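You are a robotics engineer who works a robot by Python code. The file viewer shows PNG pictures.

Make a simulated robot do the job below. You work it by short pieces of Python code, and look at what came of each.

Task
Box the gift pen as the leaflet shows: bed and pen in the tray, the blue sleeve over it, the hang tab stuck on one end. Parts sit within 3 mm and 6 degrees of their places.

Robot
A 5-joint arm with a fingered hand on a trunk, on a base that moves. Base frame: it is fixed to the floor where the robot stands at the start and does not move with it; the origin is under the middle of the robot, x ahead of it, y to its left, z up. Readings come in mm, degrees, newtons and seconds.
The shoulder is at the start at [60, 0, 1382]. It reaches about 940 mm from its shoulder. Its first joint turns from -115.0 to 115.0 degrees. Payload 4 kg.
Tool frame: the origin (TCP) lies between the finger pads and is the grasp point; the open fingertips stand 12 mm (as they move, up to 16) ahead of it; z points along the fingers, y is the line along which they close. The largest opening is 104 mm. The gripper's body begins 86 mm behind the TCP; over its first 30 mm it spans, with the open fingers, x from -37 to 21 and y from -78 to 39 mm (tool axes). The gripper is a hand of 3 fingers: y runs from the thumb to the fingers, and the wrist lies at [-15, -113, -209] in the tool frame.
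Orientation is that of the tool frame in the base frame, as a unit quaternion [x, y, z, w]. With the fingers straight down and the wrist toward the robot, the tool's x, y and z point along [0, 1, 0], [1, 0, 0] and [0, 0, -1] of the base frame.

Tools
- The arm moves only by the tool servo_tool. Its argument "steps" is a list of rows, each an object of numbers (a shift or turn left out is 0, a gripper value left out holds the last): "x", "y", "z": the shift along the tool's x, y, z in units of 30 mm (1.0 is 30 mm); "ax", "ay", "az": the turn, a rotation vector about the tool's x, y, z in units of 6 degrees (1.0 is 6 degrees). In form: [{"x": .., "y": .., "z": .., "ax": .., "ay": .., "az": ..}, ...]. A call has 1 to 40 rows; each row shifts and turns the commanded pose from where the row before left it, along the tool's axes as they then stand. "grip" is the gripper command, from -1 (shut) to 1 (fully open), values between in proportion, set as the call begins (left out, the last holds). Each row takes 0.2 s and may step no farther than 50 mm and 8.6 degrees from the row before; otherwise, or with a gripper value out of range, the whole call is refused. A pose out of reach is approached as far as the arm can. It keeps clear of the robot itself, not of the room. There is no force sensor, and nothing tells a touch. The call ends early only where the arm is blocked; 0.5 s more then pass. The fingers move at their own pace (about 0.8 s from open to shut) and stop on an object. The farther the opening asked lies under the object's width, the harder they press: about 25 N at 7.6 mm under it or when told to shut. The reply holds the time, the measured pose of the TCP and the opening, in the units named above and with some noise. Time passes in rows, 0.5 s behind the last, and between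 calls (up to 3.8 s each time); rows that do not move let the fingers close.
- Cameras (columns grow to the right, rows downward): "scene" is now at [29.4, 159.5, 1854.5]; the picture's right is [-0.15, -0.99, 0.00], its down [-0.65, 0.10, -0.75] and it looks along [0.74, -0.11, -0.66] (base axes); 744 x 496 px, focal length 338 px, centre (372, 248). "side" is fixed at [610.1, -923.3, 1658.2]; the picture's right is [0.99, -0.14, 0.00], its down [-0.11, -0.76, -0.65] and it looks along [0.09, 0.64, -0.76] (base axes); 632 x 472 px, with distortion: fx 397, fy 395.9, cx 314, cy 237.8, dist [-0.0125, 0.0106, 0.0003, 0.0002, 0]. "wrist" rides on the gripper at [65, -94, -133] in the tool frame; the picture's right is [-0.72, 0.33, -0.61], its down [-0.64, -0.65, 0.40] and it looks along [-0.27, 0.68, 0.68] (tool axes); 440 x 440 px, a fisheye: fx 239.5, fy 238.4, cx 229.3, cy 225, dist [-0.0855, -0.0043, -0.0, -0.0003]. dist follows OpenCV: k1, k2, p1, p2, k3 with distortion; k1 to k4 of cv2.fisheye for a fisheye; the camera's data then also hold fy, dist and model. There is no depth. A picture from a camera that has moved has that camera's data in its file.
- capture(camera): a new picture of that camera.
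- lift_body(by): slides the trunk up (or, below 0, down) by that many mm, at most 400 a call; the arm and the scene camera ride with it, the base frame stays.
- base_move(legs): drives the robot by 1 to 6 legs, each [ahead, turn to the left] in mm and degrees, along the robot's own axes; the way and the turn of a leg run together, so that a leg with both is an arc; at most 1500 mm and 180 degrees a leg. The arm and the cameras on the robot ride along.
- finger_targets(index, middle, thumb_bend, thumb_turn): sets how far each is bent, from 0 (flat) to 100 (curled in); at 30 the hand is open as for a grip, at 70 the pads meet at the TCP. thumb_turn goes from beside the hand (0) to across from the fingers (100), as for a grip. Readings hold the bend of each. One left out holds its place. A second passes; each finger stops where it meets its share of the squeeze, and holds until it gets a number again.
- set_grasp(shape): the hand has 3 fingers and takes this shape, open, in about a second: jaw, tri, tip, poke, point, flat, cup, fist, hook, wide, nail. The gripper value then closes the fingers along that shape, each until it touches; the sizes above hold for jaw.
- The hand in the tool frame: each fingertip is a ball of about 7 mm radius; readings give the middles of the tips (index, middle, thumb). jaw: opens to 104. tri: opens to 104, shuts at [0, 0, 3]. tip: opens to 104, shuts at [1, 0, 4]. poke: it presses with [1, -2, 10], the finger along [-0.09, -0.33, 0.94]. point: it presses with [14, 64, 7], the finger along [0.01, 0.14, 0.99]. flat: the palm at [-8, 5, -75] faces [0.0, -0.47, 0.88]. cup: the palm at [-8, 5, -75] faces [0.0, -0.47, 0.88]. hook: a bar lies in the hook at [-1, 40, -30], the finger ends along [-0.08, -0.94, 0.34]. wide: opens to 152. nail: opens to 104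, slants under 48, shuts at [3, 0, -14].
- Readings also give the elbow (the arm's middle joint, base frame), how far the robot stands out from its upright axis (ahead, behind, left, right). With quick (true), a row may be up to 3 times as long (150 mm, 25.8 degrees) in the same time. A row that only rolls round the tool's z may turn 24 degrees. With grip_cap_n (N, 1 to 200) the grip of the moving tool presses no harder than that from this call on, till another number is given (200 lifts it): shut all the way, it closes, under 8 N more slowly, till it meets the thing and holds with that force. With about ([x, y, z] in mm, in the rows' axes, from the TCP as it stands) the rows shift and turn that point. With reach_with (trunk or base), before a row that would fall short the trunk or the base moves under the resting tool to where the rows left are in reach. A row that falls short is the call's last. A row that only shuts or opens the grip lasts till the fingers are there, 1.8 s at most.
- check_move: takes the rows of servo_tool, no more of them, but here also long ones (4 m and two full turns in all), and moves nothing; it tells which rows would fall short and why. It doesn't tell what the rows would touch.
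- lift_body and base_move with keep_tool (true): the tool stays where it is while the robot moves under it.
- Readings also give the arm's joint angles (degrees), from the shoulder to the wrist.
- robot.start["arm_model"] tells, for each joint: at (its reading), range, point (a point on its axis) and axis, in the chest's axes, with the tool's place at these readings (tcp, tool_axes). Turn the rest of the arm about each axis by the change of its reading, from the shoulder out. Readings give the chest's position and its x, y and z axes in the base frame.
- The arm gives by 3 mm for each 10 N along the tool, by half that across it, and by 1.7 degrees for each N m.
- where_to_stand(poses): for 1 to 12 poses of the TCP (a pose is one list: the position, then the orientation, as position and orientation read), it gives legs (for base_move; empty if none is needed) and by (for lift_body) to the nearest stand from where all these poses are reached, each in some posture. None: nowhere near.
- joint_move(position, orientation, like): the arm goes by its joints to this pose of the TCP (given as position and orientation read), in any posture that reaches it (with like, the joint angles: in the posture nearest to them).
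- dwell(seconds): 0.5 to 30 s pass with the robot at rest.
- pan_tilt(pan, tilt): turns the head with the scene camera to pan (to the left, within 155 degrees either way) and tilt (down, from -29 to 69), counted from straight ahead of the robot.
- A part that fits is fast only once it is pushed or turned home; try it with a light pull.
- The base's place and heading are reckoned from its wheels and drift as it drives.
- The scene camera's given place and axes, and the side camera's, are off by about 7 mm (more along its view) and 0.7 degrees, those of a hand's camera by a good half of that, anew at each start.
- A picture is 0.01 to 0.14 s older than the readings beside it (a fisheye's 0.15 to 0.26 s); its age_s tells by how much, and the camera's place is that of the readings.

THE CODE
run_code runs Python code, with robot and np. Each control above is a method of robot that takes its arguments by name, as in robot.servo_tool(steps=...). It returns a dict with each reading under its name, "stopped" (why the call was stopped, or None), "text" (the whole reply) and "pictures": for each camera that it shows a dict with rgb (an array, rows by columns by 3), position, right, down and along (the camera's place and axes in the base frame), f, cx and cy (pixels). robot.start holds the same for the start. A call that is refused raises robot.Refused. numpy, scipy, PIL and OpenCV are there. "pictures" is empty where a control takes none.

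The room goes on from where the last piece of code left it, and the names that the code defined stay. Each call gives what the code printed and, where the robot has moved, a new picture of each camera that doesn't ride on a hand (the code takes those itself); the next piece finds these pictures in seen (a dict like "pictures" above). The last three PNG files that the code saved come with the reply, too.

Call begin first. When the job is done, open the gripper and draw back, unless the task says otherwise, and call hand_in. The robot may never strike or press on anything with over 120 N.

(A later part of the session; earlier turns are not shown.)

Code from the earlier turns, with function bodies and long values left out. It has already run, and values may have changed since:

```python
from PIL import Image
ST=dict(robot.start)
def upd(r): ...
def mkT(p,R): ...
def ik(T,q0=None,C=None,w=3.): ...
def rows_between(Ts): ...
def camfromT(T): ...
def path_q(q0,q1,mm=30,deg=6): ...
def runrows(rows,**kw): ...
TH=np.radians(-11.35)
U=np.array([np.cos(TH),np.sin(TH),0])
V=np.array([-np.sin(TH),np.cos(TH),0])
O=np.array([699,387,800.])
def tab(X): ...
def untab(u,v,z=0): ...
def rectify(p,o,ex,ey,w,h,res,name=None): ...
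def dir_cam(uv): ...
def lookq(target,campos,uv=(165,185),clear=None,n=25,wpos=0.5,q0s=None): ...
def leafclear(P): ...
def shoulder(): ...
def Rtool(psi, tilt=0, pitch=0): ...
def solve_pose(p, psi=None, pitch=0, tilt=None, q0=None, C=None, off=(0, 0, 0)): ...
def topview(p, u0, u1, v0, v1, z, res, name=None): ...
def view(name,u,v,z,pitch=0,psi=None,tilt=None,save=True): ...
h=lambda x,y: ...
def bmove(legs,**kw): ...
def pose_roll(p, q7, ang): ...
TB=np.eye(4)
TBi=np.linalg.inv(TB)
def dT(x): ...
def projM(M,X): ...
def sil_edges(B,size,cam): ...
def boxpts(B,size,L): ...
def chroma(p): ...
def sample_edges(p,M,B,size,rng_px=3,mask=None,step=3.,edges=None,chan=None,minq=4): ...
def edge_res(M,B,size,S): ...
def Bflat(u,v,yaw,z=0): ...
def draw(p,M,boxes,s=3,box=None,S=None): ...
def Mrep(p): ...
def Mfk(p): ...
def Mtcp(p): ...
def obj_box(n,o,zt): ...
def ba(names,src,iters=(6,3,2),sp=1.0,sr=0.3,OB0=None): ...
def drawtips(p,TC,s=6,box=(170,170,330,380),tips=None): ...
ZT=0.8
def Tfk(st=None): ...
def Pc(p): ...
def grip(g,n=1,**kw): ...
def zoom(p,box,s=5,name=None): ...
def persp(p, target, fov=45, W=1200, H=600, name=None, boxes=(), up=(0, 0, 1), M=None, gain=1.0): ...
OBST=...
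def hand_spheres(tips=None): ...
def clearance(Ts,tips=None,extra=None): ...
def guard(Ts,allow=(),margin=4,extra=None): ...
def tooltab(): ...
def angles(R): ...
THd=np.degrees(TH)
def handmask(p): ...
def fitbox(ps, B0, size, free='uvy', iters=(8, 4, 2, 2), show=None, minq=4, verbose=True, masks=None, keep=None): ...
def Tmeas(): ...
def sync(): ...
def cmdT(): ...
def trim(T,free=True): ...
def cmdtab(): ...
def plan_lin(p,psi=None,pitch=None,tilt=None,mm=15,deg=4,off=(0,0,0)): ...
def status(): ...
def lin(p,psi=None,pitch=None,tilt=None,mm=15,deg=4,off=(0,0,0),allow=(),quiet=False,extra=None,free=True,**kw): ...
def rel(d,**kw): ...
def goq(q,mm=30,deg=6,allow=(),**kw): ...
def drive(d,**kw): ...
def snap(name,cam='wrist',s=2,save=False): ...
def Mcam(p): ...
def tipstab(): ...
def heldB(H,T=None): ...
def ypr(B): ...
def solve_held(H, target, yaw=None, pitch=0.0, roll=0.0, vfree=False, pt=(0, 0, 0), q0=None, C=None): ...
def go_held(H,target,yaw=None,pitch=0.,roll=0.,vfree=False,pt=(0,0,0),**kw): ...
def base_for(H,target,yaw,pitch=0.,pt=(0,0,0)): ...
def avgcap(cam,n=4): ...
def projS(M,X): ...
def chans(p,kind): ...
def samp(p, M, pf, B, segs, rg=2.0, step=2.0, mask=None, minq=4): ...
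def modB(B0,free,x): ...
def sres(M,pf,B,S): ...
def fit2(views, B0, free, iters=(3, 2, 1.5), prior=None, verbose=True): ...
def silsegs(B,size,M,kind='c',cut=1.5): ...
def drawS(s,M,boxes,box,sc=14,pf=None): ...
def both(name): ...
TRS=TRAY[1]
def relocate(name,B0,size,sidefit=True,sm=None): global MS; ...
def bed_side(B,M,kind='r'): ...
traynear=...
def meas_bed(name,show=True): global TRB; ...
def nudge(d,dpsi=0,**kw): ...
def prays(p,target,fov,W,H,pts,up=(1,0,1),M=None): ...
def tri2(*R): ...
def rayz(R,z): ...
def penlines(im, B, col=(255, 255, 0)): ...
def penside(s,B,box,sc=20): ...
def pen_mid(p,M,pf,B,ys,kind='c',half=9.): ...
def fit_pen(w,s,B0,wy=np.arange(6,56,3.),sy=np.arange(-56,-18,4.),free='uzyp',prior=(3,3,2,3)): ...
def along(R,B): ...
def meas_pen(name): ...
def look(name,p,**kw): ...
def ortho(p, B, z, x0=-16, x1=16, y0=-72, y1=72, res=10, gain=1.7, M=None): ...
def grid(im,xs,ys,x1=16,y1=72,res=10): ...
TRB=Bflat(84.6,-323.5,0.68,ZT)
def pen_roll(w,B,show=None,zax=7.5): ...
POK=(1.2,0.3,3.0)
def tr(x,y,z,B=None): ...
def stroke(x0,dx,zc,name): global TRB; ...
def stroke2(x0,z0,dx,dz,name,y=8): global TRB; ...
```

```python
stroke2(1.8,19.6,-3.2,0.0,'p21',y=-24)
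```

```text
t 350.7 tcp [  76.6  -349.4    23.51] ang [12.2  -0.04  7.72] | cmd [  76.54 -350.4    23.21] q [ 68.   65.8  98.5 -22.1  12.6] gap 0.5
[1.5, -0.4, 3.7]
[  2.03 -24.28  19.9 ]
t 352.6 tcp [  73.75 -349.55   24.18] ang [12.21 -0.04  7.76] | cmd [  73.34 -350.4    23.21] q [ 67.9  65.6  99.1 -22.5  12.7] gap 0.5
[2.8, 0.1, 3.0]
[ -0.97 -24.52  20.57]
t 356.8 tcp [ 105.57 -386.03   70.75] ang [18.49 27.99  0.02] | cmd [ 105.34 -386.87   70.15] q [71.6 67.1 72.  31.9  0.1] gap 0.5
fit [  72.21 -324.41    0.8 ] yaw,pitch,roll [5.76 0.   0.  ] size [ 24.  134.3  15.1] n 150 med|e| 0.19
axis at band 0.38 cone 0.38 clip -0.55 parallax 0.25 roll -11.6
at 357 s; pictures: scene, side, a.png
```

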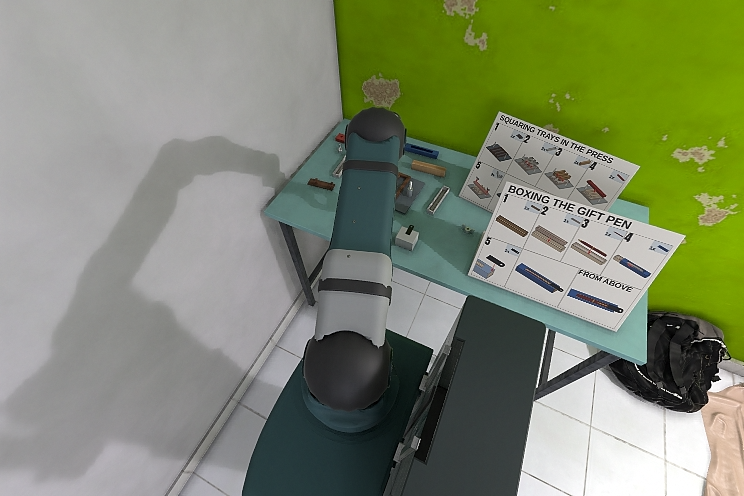

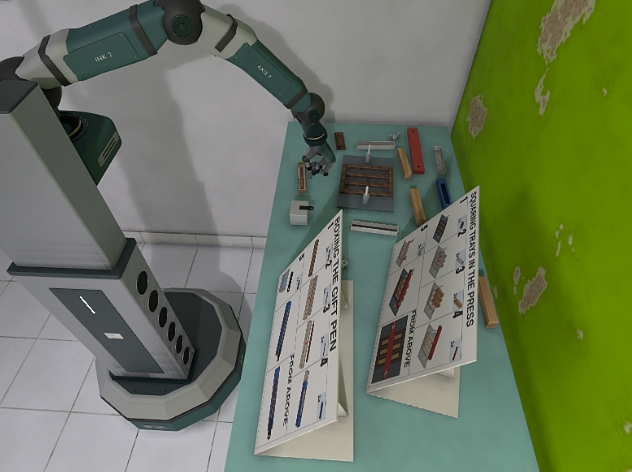

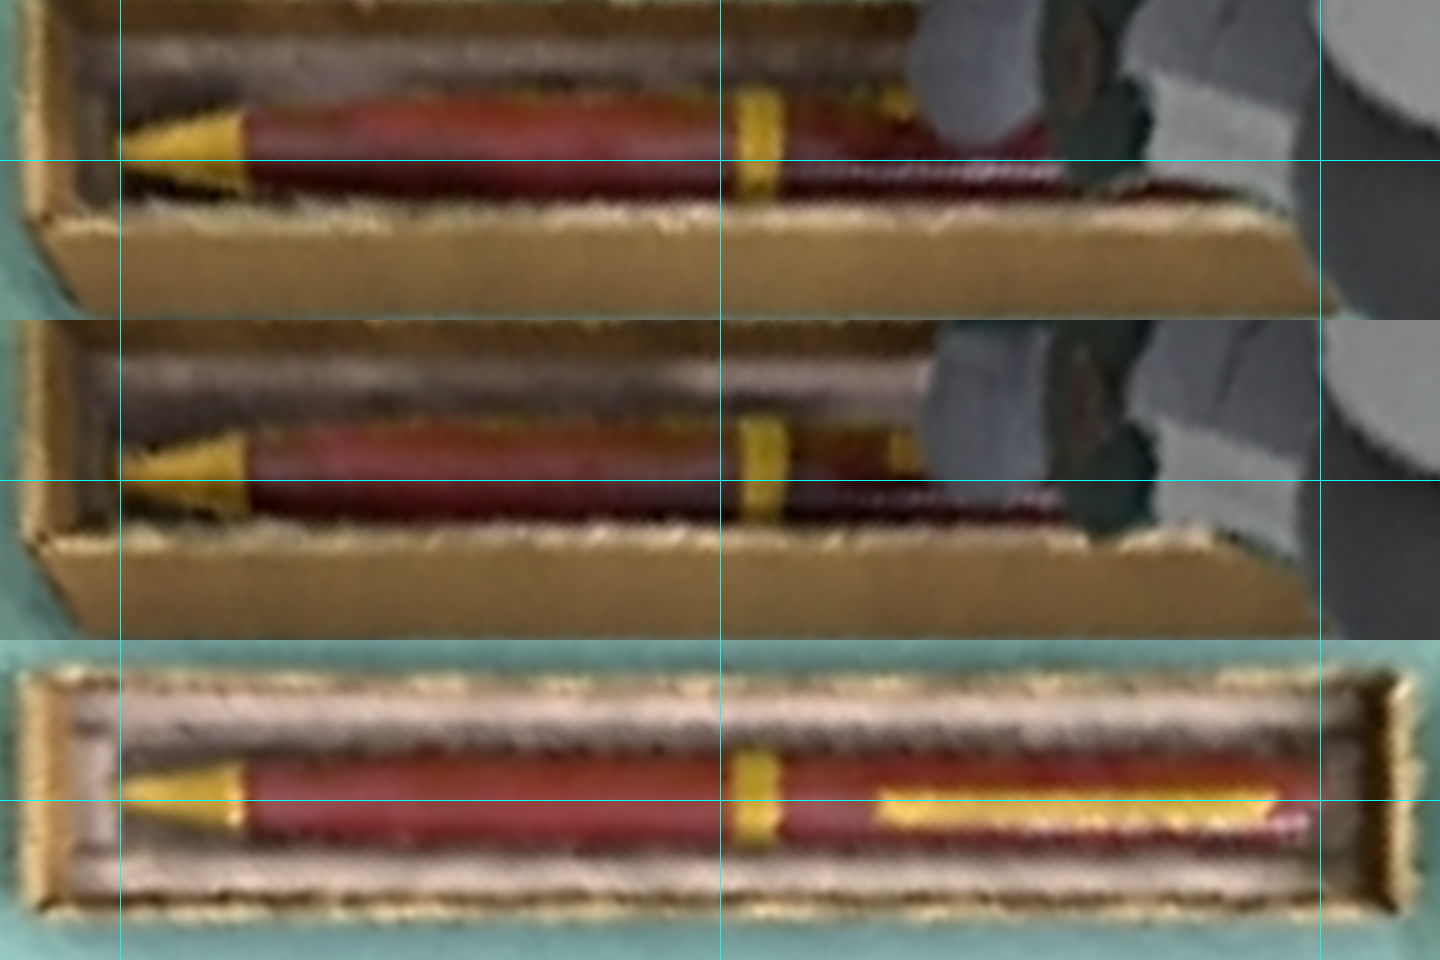

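```python
stroke2(-1.2,19.6,1.7,0.0,'p22',y=-26)
```

```text
t 361.4 tcp [  73.61 -351.17   23.62] ang [12.08  0.04  7.68] | cmd [  73.66 -352.02   23.21] q [ 68.   65.6  99.2 -22.4  12.7] gap 0.5
[1.7, -0.2, 2.9]
[ -1.1  -25.07  20.01]
t 362.9 tcp [  74.69 -351.36   23.57] ang [12.02 -0.03  7.69] | cmd [  75.36 -352.02   23.21] q [ 68.1  65.6  99.  -22.3  12.7] gap 0.5
[1.7, -0.2, 2.9]
[  0.86 -25.76  19.95]
t 367.7 tcp [ 105.56 -387.49   71.23] ang [18.45 28.05 -0.  ] | cmd [ 105.28 -386.63   70.25] q [71.7 67.  72.3 31.8  0. ] gap 0.5
fit [  72.34 -324.6     0.8 ] yaw,pitch,roll [5.32 0.   0.  ] size [ 24.  134.3  15.1] n 150 med|e| 0.2
axis at band 0.50 cone 0.49 clip -0.40 parallax 0.24 roll -11.3
at 368 s; pictures: scene, side, a.png
```

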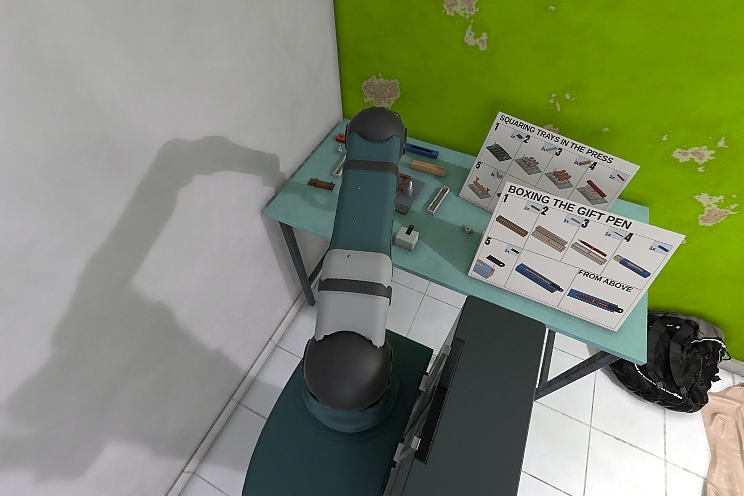

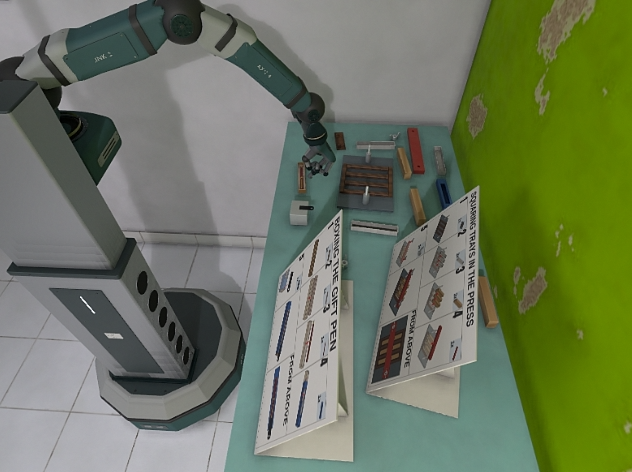

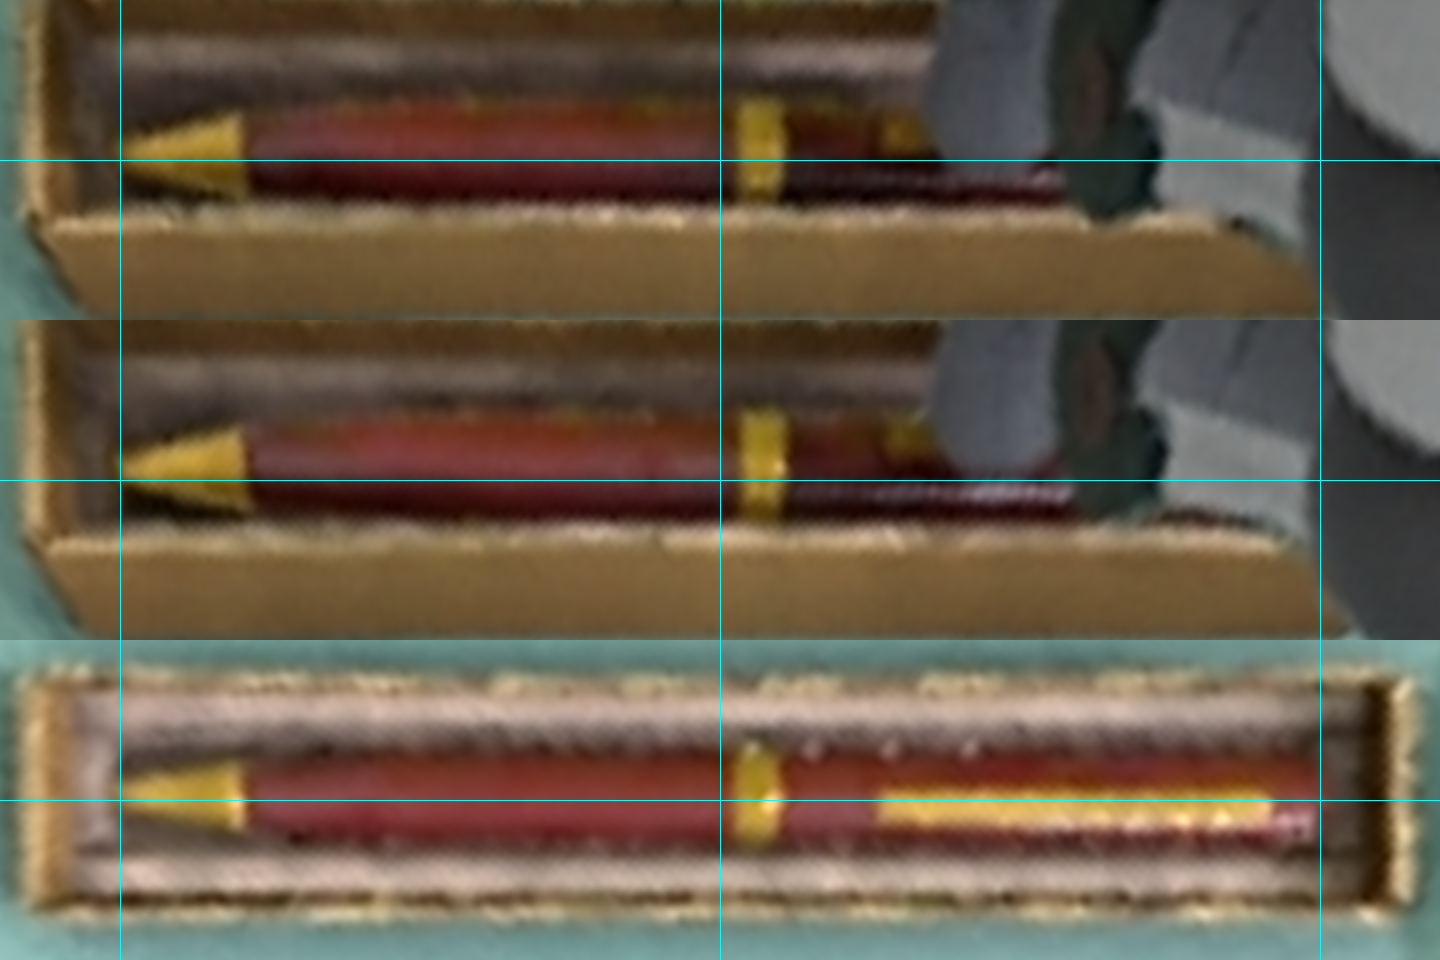

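```python
stroke2(-1.3,19.7,2.5,0.0,'p23',y=-28)
```

```text
t 372.0 tcp [  74.19 -352.92   22.97] ang [12.11 -0.16  7.63] | cmd [  73.68 -354.21   23.31] q [ 68.2  65.6  99.4 -22.8  12.5] gap 0.5
[1.7, -0.2, 2.9]
[  0.95 -27.04  19.35]
t 373.4 tcp [  75.01 -353.83   23.83] ang [12.04 -0.17  7.59] | cmd [  76.18 -354.21   23.31] q [ 68.3  65.6  99.2 -22.6  12.4] gap 0.5
[1.7, -0.2, 2.9]
[  1.63 -28.1   20.22]
t 377.8 tcp [ 105.15 -386.51   71.14] ang [18.32 28.12  0.03] | cmd [ 105.31 -386.58   70.23] q [71.6 67.  72.2 31.9  0.3] gap 0.5
fit [  71.93 -324.84    0.8 ] yaw,pitch,roll [5.35 0.   0.  ] size [ 24.  134.3  15.1] n 150 med|e| 0.21
axis at band 0.47 cone 0.44 clip -0.39 parallax 0.24 roll -11.1
at 378 s; pictures: scene, side, a.png
```

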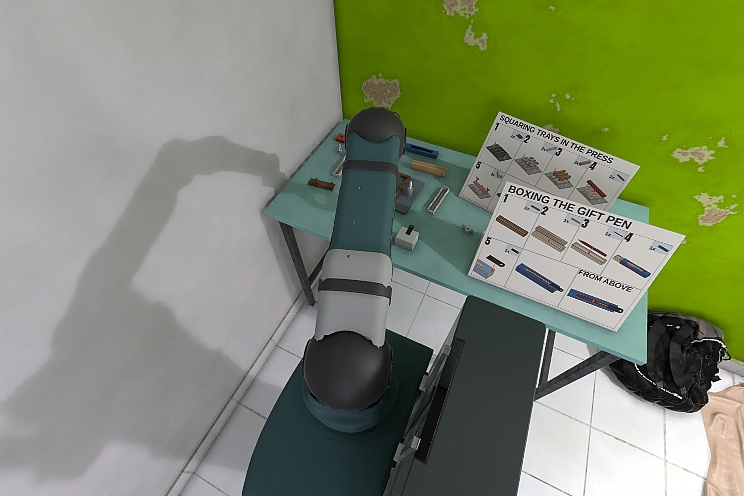

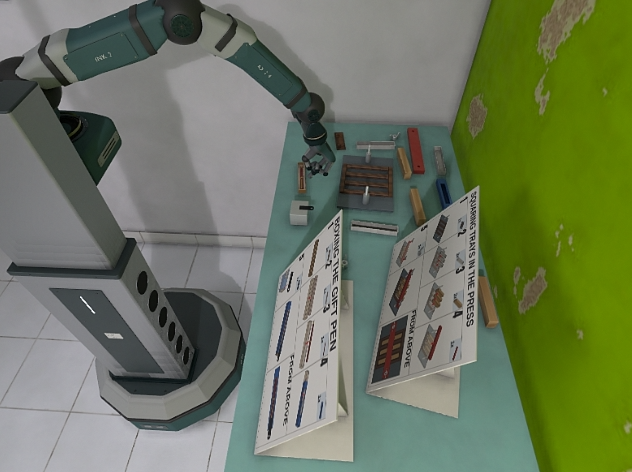

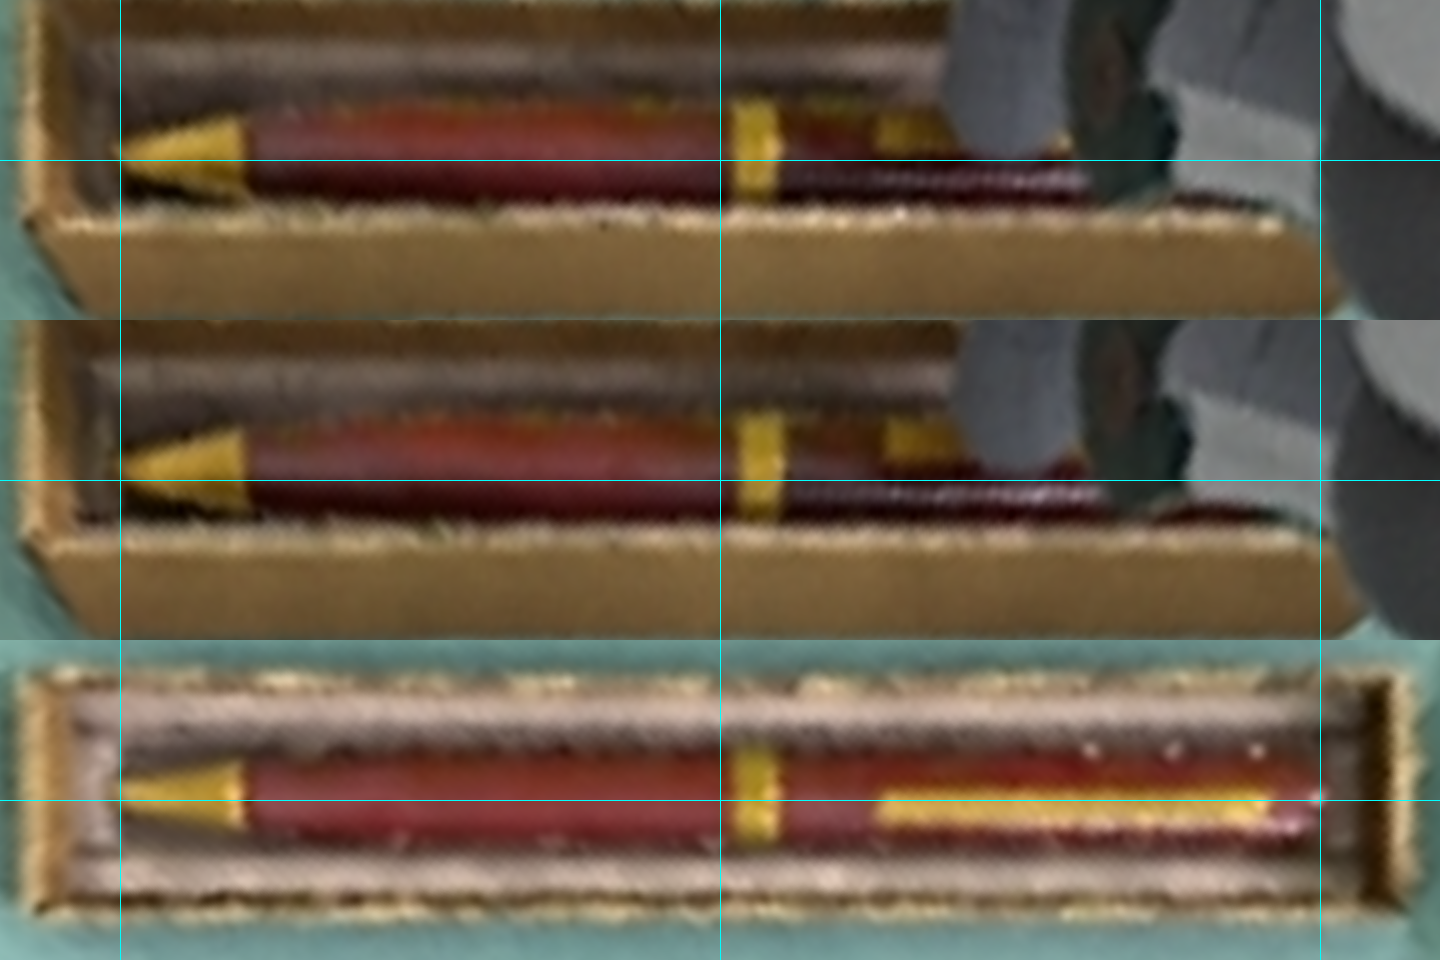

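```python
def clip_state(w,B):
    im=ortho(w,B,7.5,gain=1.0).astype(float); Y=im[...,1]-im[...,2]; xs=16-np.arange(im.shape[0])/10
    def prof(y0,y1): return Y[:,int((72-y1)*10):int((72-y0)*10)].mean(1)
    m=(xs<8.5)&(xs>-4.5); pc=prof(-21,-18)[m]-prof(-13,-9)[m]; wv=np.clip(pc/pc.max()-0.3,0,1); clip=(wv*xs[m]).sum()/wv.sum()
    pb=prof(49,53); m2=(xs<6)&(xs>-4.5); pb=pb[m2]-np.percentile(pb[m2],10); wv=np.clip(pb/pb.max()-0.3,0,.3); cone=(wv*xs[m2]).sum()/wv.sum()
    pb=prof(-5.5,-3); m2=(xs<8.5)&(xs>-4.8); pb=pb[m2]-np.percentile(pb[m2],5); wv=np.clip(pb/pb.max()-0.25,0,.25); band=(wv*xs[m2]).sum()/wv.sum()
    return clip,band,cone
y=-32
lin(tr(-1.5,y,45),off=POK,psi=12,pitch=0,mm=20,allow=('tray',),quiet=True); lin(tr(-1.5,y,23),off=POK,mm=6,allow=('tray',),quiet=True)
ims=[]
def st():
    w=avgcap('wrist',3); T1=fit2([(w,Mcam(w),projM,traynear[:3],handmask(w),.2)],TRB,'uvy',verbose=False); c=clip_state(w,T1)
    print('ball',((TBi@w['Tm']@np.r_[POK,1])[:3]-T1[:3,3])@T1[:3,:3],'clip,band,cone',np.round(c,2),'d',round(c[0]-c[1],2),'tray',T1[:2,3]); ims.append(ortho(w,T1,7.5,x0=-7,x1=11,y0=-35,y1=10)); return c[0]-c[1]
d0=st()
lin(tr(-1.5,y,19.5),off=POK,mm=1,allow=('tray',),free=False,quiet=True); st()
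for k in range(9):
    rel([0.5,0,0],allow=('tray',),free=False,quiet=True); d=st()
    if d-d0>0.9: break
rel([0,0,3],mm=0.7,allow=('tray',),free=False,quiet=True); st()
rel([0,0,25],mm=10,allow=('tray',),quiet=True)
wa=look('p24',[TRB[0,3]+33,TRB[1,3]-62,70],pitch=28,tilt=0); TRB,_=fitbox([wa],TRB,TRS,iters=(3,2,2)); r=pen_roll(wa,TRB); OBST['tray']=(TRB,TRS)
while len(ims)%3: ims.append(ims[0]*0)
Image.fromarray(np.concatenate([np.concatenate(ims[i:i+3],1) for i in range(0,len(ims),3)],0)).save('a.png')
```

```text
ball [ -0.39 -31.98  23.45] clip,band,cone [2.05 1.08 0.64] d 0.97 tray [  71.03 -324.69]
ball [  0.19 -31.86  19.36] clip,band,cone [2.28 1.08 0.59] d 1.2 tray [  71.43 -325.18]
ball [ -0.11 -32.23  19.76] clip,band,cone [2.33 1.17 0.73] d 1.15 tray [  71.82 -323.74]
ball [ -0.32 -32.48  20.32] clip,band,cone [3.77 1.63 1.34] d 2.14 tray [  72.12 -323.47]
ball [ -2.67 -31.64  22.78] clip,band,cone [2.86 1.23 0.89] d 1.62 tray [  73.95 -323.63]
t 388.7 tcp [ 105.21 -386.18   70.18] ang [18.6  28.06 -0.03] | cmd [ 104.99 -386.71   70.04] q [71.6 67.2 71.9 32.   0. ] gap 0.5
fit [  73.17 -324.39    0.8 ] yaw,pitch,roll [5.29 0.   0.  ] size [ 24.  134.3  15.1] n 150 med|e| 0.2
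axis at band 0.45 cone 0.53 clip -0.34 parallax 0.28 roll -10.3
at 389 s; pictures: scene, side, a.png
```

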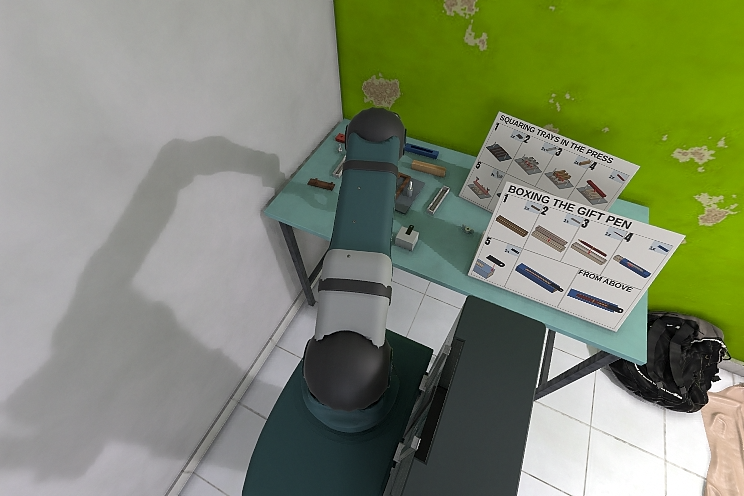

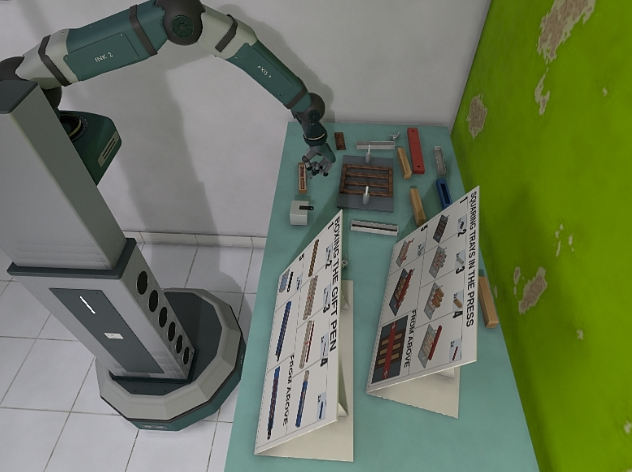

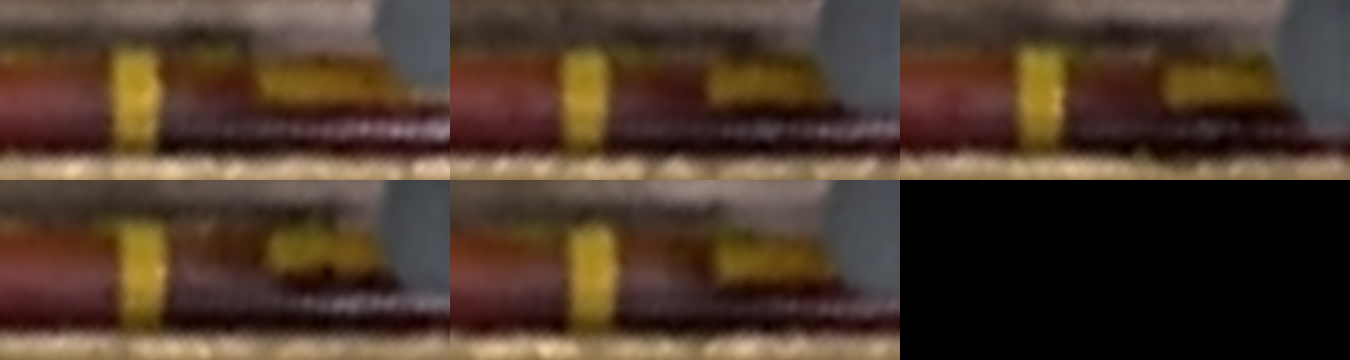

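```python
lin([60,-420,170],pitch=0,tilt=0,mm=25)
upd(robot.set_grasp(shape='tri')); grip(-0.1,1)
lin([-50,-500,190],pitch=0,tilt=0,mm=25)
upd(robot.lift_body(by=170)); sync(); status()
x,y,hd=ST['robot x, y, heading']; b=tab([x,y,0]); print(b,hd-THd)
bmove([[float(-480-b[1]),0],[0,-90],[float(-232-b[0]),0],[0,90]])
upd(robot.dwell(seconds=0.5)); sync(); status()
```

```text
t 391.3 tcp [  60.96 -420.23  169.73] ang [16.57 -0.06  0.14] | cmd [  60.19 -420.05  169.95] q [ 73.5  40.2 116.5 -13.8   0.2] gap 0.5
gap 44.8 bend [53.0, 53.0, 53.0, 100.0] tips [[8.8, 29.3, 4.4], [-10.1, 29.4, 3.6], [-0.6, -30.0, 2.4]] 
t 395.9 tcp [ -51.85 -498.8   189.48] ang [10.31  0.06  0.18] | cmd [ -50.37 -499.76  189.9 ] q [ 79.6  27.3 141.7 -25.9   0.3] gap 46.1
t 398.5 tcp [ -51.58 -499.22  358.5 ] ang [10.25  0.11  0.17] | cmd [ -51.58 -499.22  358.5 ] q [ 79.7  27.  141.7 -25.6   0.3] gap 46.1
[-445.73 -649.32 -800.  ] 89.75
base tab [-233.88 -483.18] hd 90.44999999999999 shoulder [-235.51 -422.61  623.2 ] tcp [ 161.93 -333.66  359.3 ]
t 409.2 tcp [ 161.77 -332.5   359.35] ang [10.47  0.09  0.2 ] | cmd [ 161.77 -332.5   359.35] q [ 79.6  26.9 141.8 -25.6   0.3] gap 46.1
at 409 s; pictures: scene, side
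```

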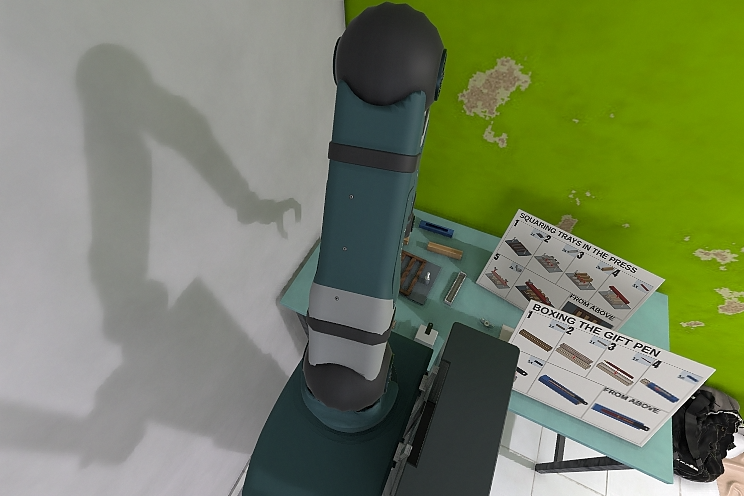

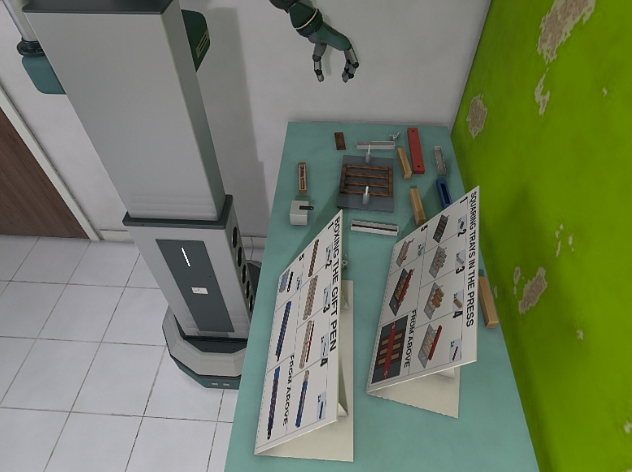

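```python
def reregister(Bseen,Bref):
    # move the table frame so that what is seen at Bseen reads Bref
    global TB,TBi,O,U,V,TH,THd
    D=Bseen@np.linalg.inv(Bref); TB=TB@D; TBi=np.linalg.inv(TB); O=TB[:3,3].copy(); U=TB[:3,0].copy(); V=TB[:3,1].copy(); TH=np.arctan2(U[1],U[0]); THd=np.degrees(TH)
    print('frame moved',Bseen[:3,3]-Bref[:3,3],ypr(D)[0])
upd(robot.lift_body(by=-150)); sync()
lin([120,-385,190],pitch=10,tilt=0,mm=25)
upd(robot.lift_body(by=-80)); sync()
wa=look('r1',[110,-390,90],pitch=22,tilt=0)
T1,_=fitbox([wa],TRB,TRS,iters=(10,6,3,2,2),show='b.png'); reregister(T1,TRB); status()
lin([200,-400,150],pitch=0,tilt=0,mm=25)
OBST['gray3']=(Bflat(520,-215,0,ZT),[30,140,20]); OBST['sleeve']=(Bflat(512,-392,2,ZT),[30,138,19])
w1=look('s1',[490,-450,110],pitch=5,tilt=0); zoom(w1,(40,60,400,400),3,'a.png');
```

```text
t 412.8 tcp [ 119.12 -384.1   190.44] ang [ 3.82 10.03  0.  ] | cmd [ 119.56 -384.55  190.22] q [ 86.5  26.7 144.1 -17.8   0. ] gap 46.1
t 415.4 tcp [ 109.95 -390.59   90.86] ang [ 2.87 21.9  -0.02] | cmd [ 109.98 -390.29   90.43] q [ 87.5  30.7 136.8  -2.6  -0.1] gap 46.1
fit [  72.11 -323.79    0.8 ] yaw,pitch,roll [5.66 0.   0.  ] size [ 24.  134.3  15.1] n 150 med|e| 0.22
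frame moved [-1.06  0.6   0.  ] 0.3641520675983506
t 415.9 tcp [ 110.21 -391.45   90.79] ang [ 2.45 21.97  0.  ] | cmd [ 110.61 -391.13   90.43] q [ 87.5  30.7 136.9  -2.6   0. ] gap 46.1
t 417.6 tcp [ 198.64 -399.71  149.37] ang [ 0.64 -0.03  0.01] | cmd [ 199.55 -399.9   149.79] q [ 89.2  24.7 137.6 -19.3   0.1] gap 46.1
t 420.6 tcp [ 489.35 -450.54  109.66] ang [-3.57  5.36 -0.04] | cmd [ 489.84 -450.14  109.91] q [93.5 64.1 61.9 22.4  0. ] gap 46.1
at 421 s; pictures: scene, side, b.png, a.png
```

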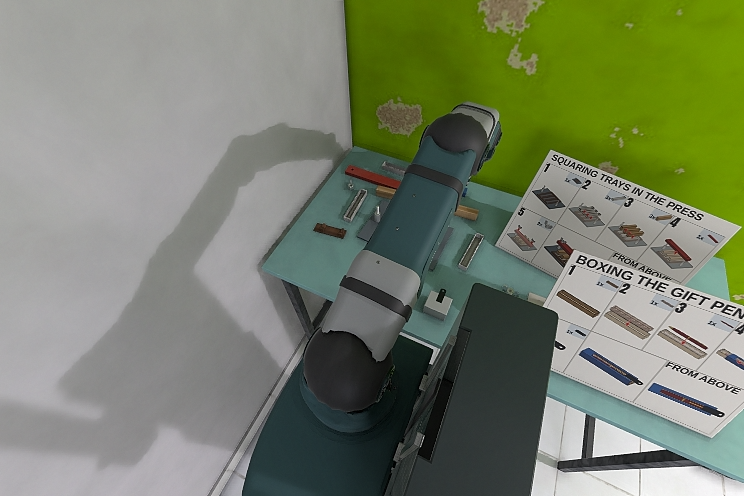

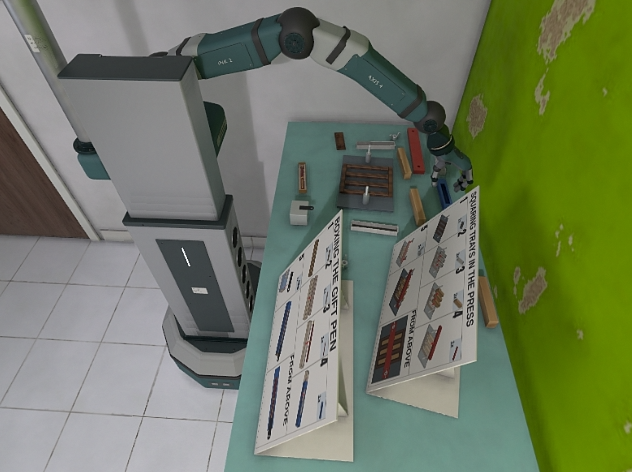

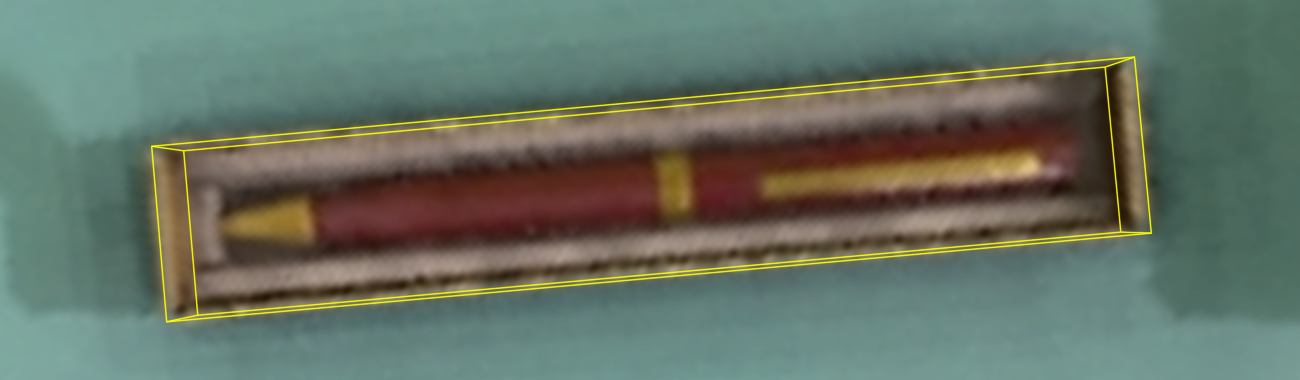

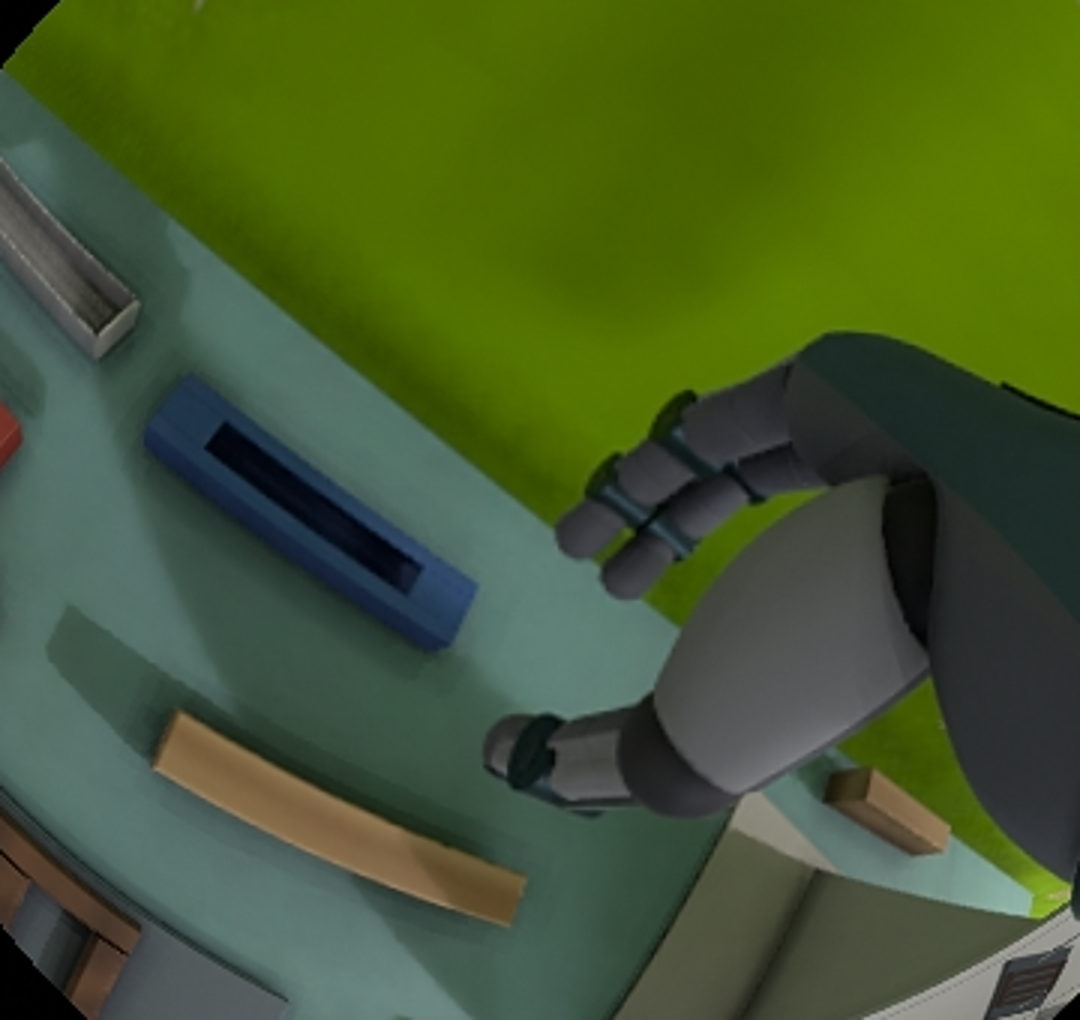

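```python
SLS=np.array([27.5,136,18.5])
SB,_=fitbox([w1],Bflat(512,-392,2,ZT),SLS,iters=(10,6,3,2))
w2_=look('s2',[500,-300,70],pitch=0,tilt=0); w3=look('s3',[480,-420,60],pitch=-10,tilt=0)
SB,sz=fitbox([w1,w2_,w3],SB,SLS,free='uvyWLH',iters=(4,3,2,2),show='a.png')
for p_ in (w1,w2_,w3): fitbox([p_],SB,sz,iters=(2,2))
persp(w2_,tr(0,60,8,SB),25,900,700,'b.png',gain=2.2);
```

```text
fit [ 519.4  -387.78    0.8 ] yaw,pitch,roll [1.67 0.   0.  ] size [ 27.5 136.   18.5] n 168 med|e| 0.45
t 423.1 tcp [ 499.97 -300.8    70.08] ang [ 8.17 -0.09 -0.03] | cmd [ 499.99 -300.16   70.02] q [81.8 69.9 59.2 13.8  0. ] gap 46.1
t 425.2 tcp [ 480.28 -420.42   59.6 ] ang [-1.22 -9.98  0.08] | cmd [ 480.06 -420.08   59.92] q [91.1 64.2 78.6 -9.8  0.1] gap 45.9
fit [ 519.38 -387.38    0.8 ] yaw,pitch,roll [1.68 0.   0.  ] size [ 27.72 134.78  16.76] n 409 med|e| 0.25
fit [ 519.72 -387.02    0.8 ] yaw,pitch,roll [1.71 0.   0.  ] size [ 27.72 134.78  16.76] n 164 med|e| 0.11
fit [ 518.62 -387.85    0.8 ] yaw,pitch,roll [1.84 0.   0.  ] size [ 27.72 134.78  16.76] n 83 med|e| 0.21
fit [ 519.18 -387.5     0.8 ] yaw,pitch,roll [1.79 0.   0.  ] size [ 27.72 134.78  16.76] n 160 med|e| 0.06
at 426 s; pictures: scene, side, a.png, b.png
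```

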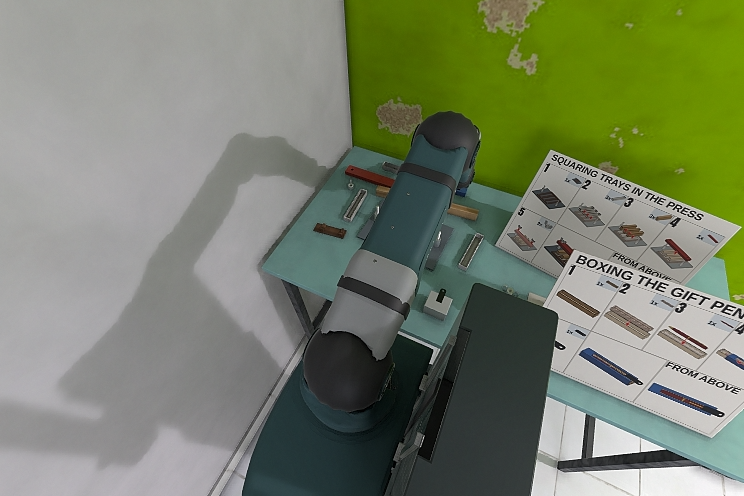

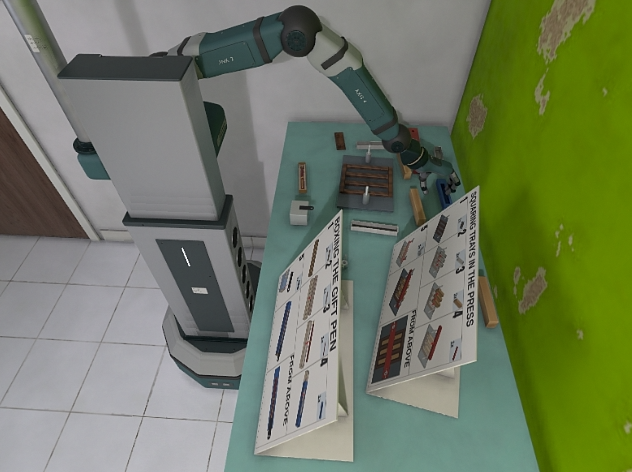

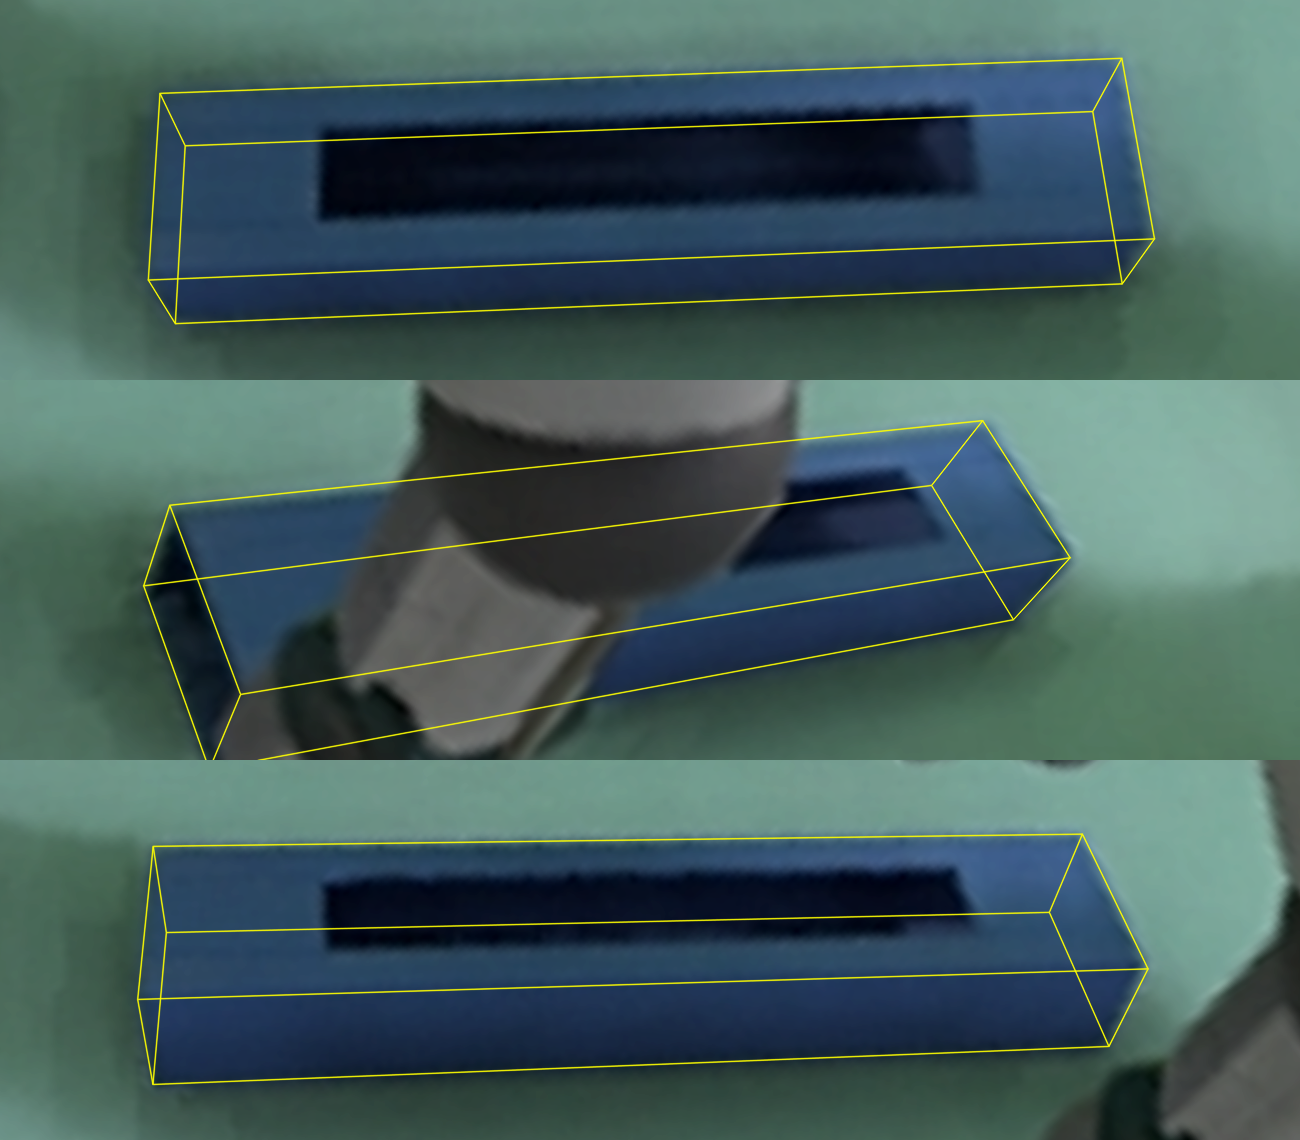

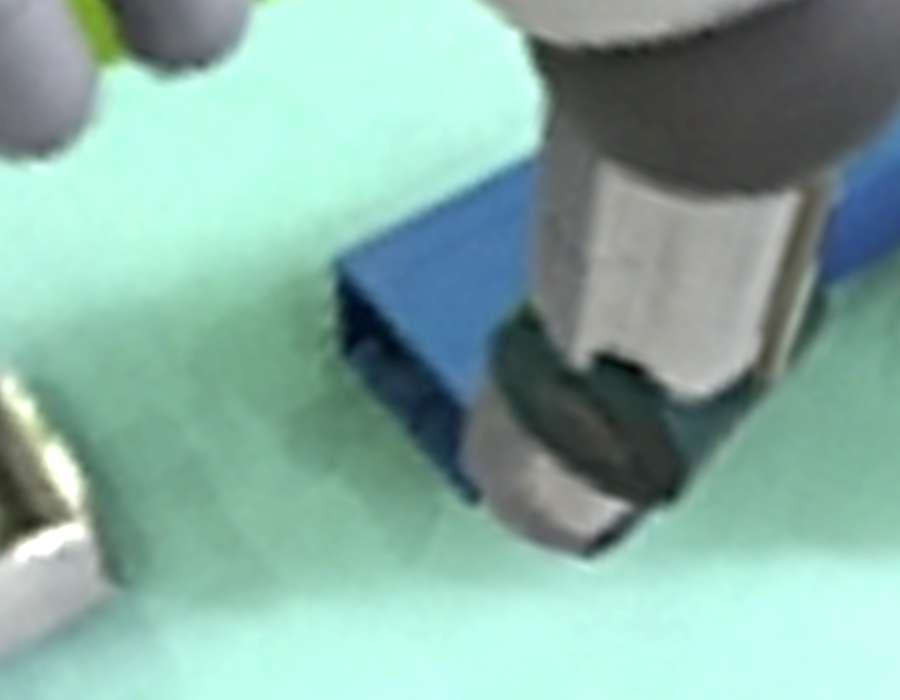

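```python
SLS=np.array([27.5,134.8,17.3]); SB=Bflat(519.1,-387.4,1.75,ZT); OBST['sleeve']=(SB,SLS)
grip(-0.15,1)
lin(tr(0,0,50,SB),psi=1.75,pitch=0,mm=15)
lin(tr(0,0,33,SB),psi=1.75,pitch=0,mm=10,allow=('sleeve',))
w=avgcap('wrist',2); S2,_=fitbox([w],SB,SLS,iters=(3,2,2)); print((tipstab()-S2[:3,3])@S2[:3,:3])
lin(tr(0.3,0,13.5,SB),psi=1.75,pitch=0,mm=5,allow=('sleeve','table'))
w=avgcap('wrist',2); S2,_=fitbox([w],SB,SLS,iters=(3,2,2)); print((tipstab()-S2[:3,3])@S2[:3,:3])
grip(-0.65,1,grip_cap_n=5); upd(robot.dwell(seconds=0.5))
w0=avgcap('wrist',2); S3,_=fitbox([w0],S2,SLS,iters=(4,2,2)); HS=np.linalg.inv(TBi@w0['Tm'])@S3; del OBST['sleeve']
rel([0,0,30],mm=5,allow=('table',))
w=avgcap('wrist',2); print(ST['finger_gap'])
Image.fromarray(np.concatenate([zoom(w0,(120,170,320,360),4),zoom(w,(120,170,320,360),4)],1)).save('a.png')
```

```text
gap 45.4 bend [52.0, 53.0, 52.0, 100.0] tips [[8.7, 30.7, 4.1], [-9.5, 29.0, 3.8], [0.9, -31.1, 3.1]] 
t 427.4 tcp [ 519.53 -387.36   49.65] ang [ 1.64  0.12 -0.17] | cmd [ 519.19 -387.39   50.57] q [88.5 74.7 52.9 15.5 -0.3] gap 44.6
t 428.2 tcp [ 519.5  -387.16   33.25] ang [ 1.59  0.03 -0.11] | cmd [ 519.18 -387.35   33.69] q [88.5 76.9 51.5 14.6 -0.2] gap 44.6
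fit [ 519.73 -387.02    0.8 ] yaw,pitch,roll [1.59 0.   0.  ] size [ 27.5 134.8  17.3] n 96 med|e| 0.17
[[ 28.76   8.86  28.61]
 [ 28.76  -9.64  28.65]
 [-30.54  -0.35  29.36]]
t 429.4 tcp [ 520.71 -388.73   15.02] ang [ 1.58 -0.07 -0.17] | cmd [ 519.66 -387.66   14.44] q [88.6 79.8 48.7 14.4 -0.3] gap 44.6
fit [ 519.92 -387.83    0.8 ] yaw,pitch,roll [1.87 0.   0.  ] size [ 27.5 134.8  17.3] n 71 med|e| 0.06
[[ 29.82   7.91  10.43]
 [ 29.72 -10.59  10.49]
 [-29.53  -0.98  11.09]]
gap 24.5 bend [61.0, 61.0, 60.0, 100.0] tips [[10.0, 18.6, 3.5], [-9.1, 19.0, 4.1], [-0.9, -20.6, 2.8]] 
fit [ 520.59 -387.84    0.8 ] yaw,pitch,roll [2.02 0.   0.  ] size [ 27.5 134.8  17.3] n 65 med|e| 0.15
t 432.5 tcp [ 520.21 -387.12   43.82] ang [ 1.59 -0.07 -0.13] | cmd [ 519.77 -387.55   44.32] q [88.5 75.6 52.2 15.1 -0.2] gap 24.6
24.6
at 433 s; pictures: scene, side, a.png
```

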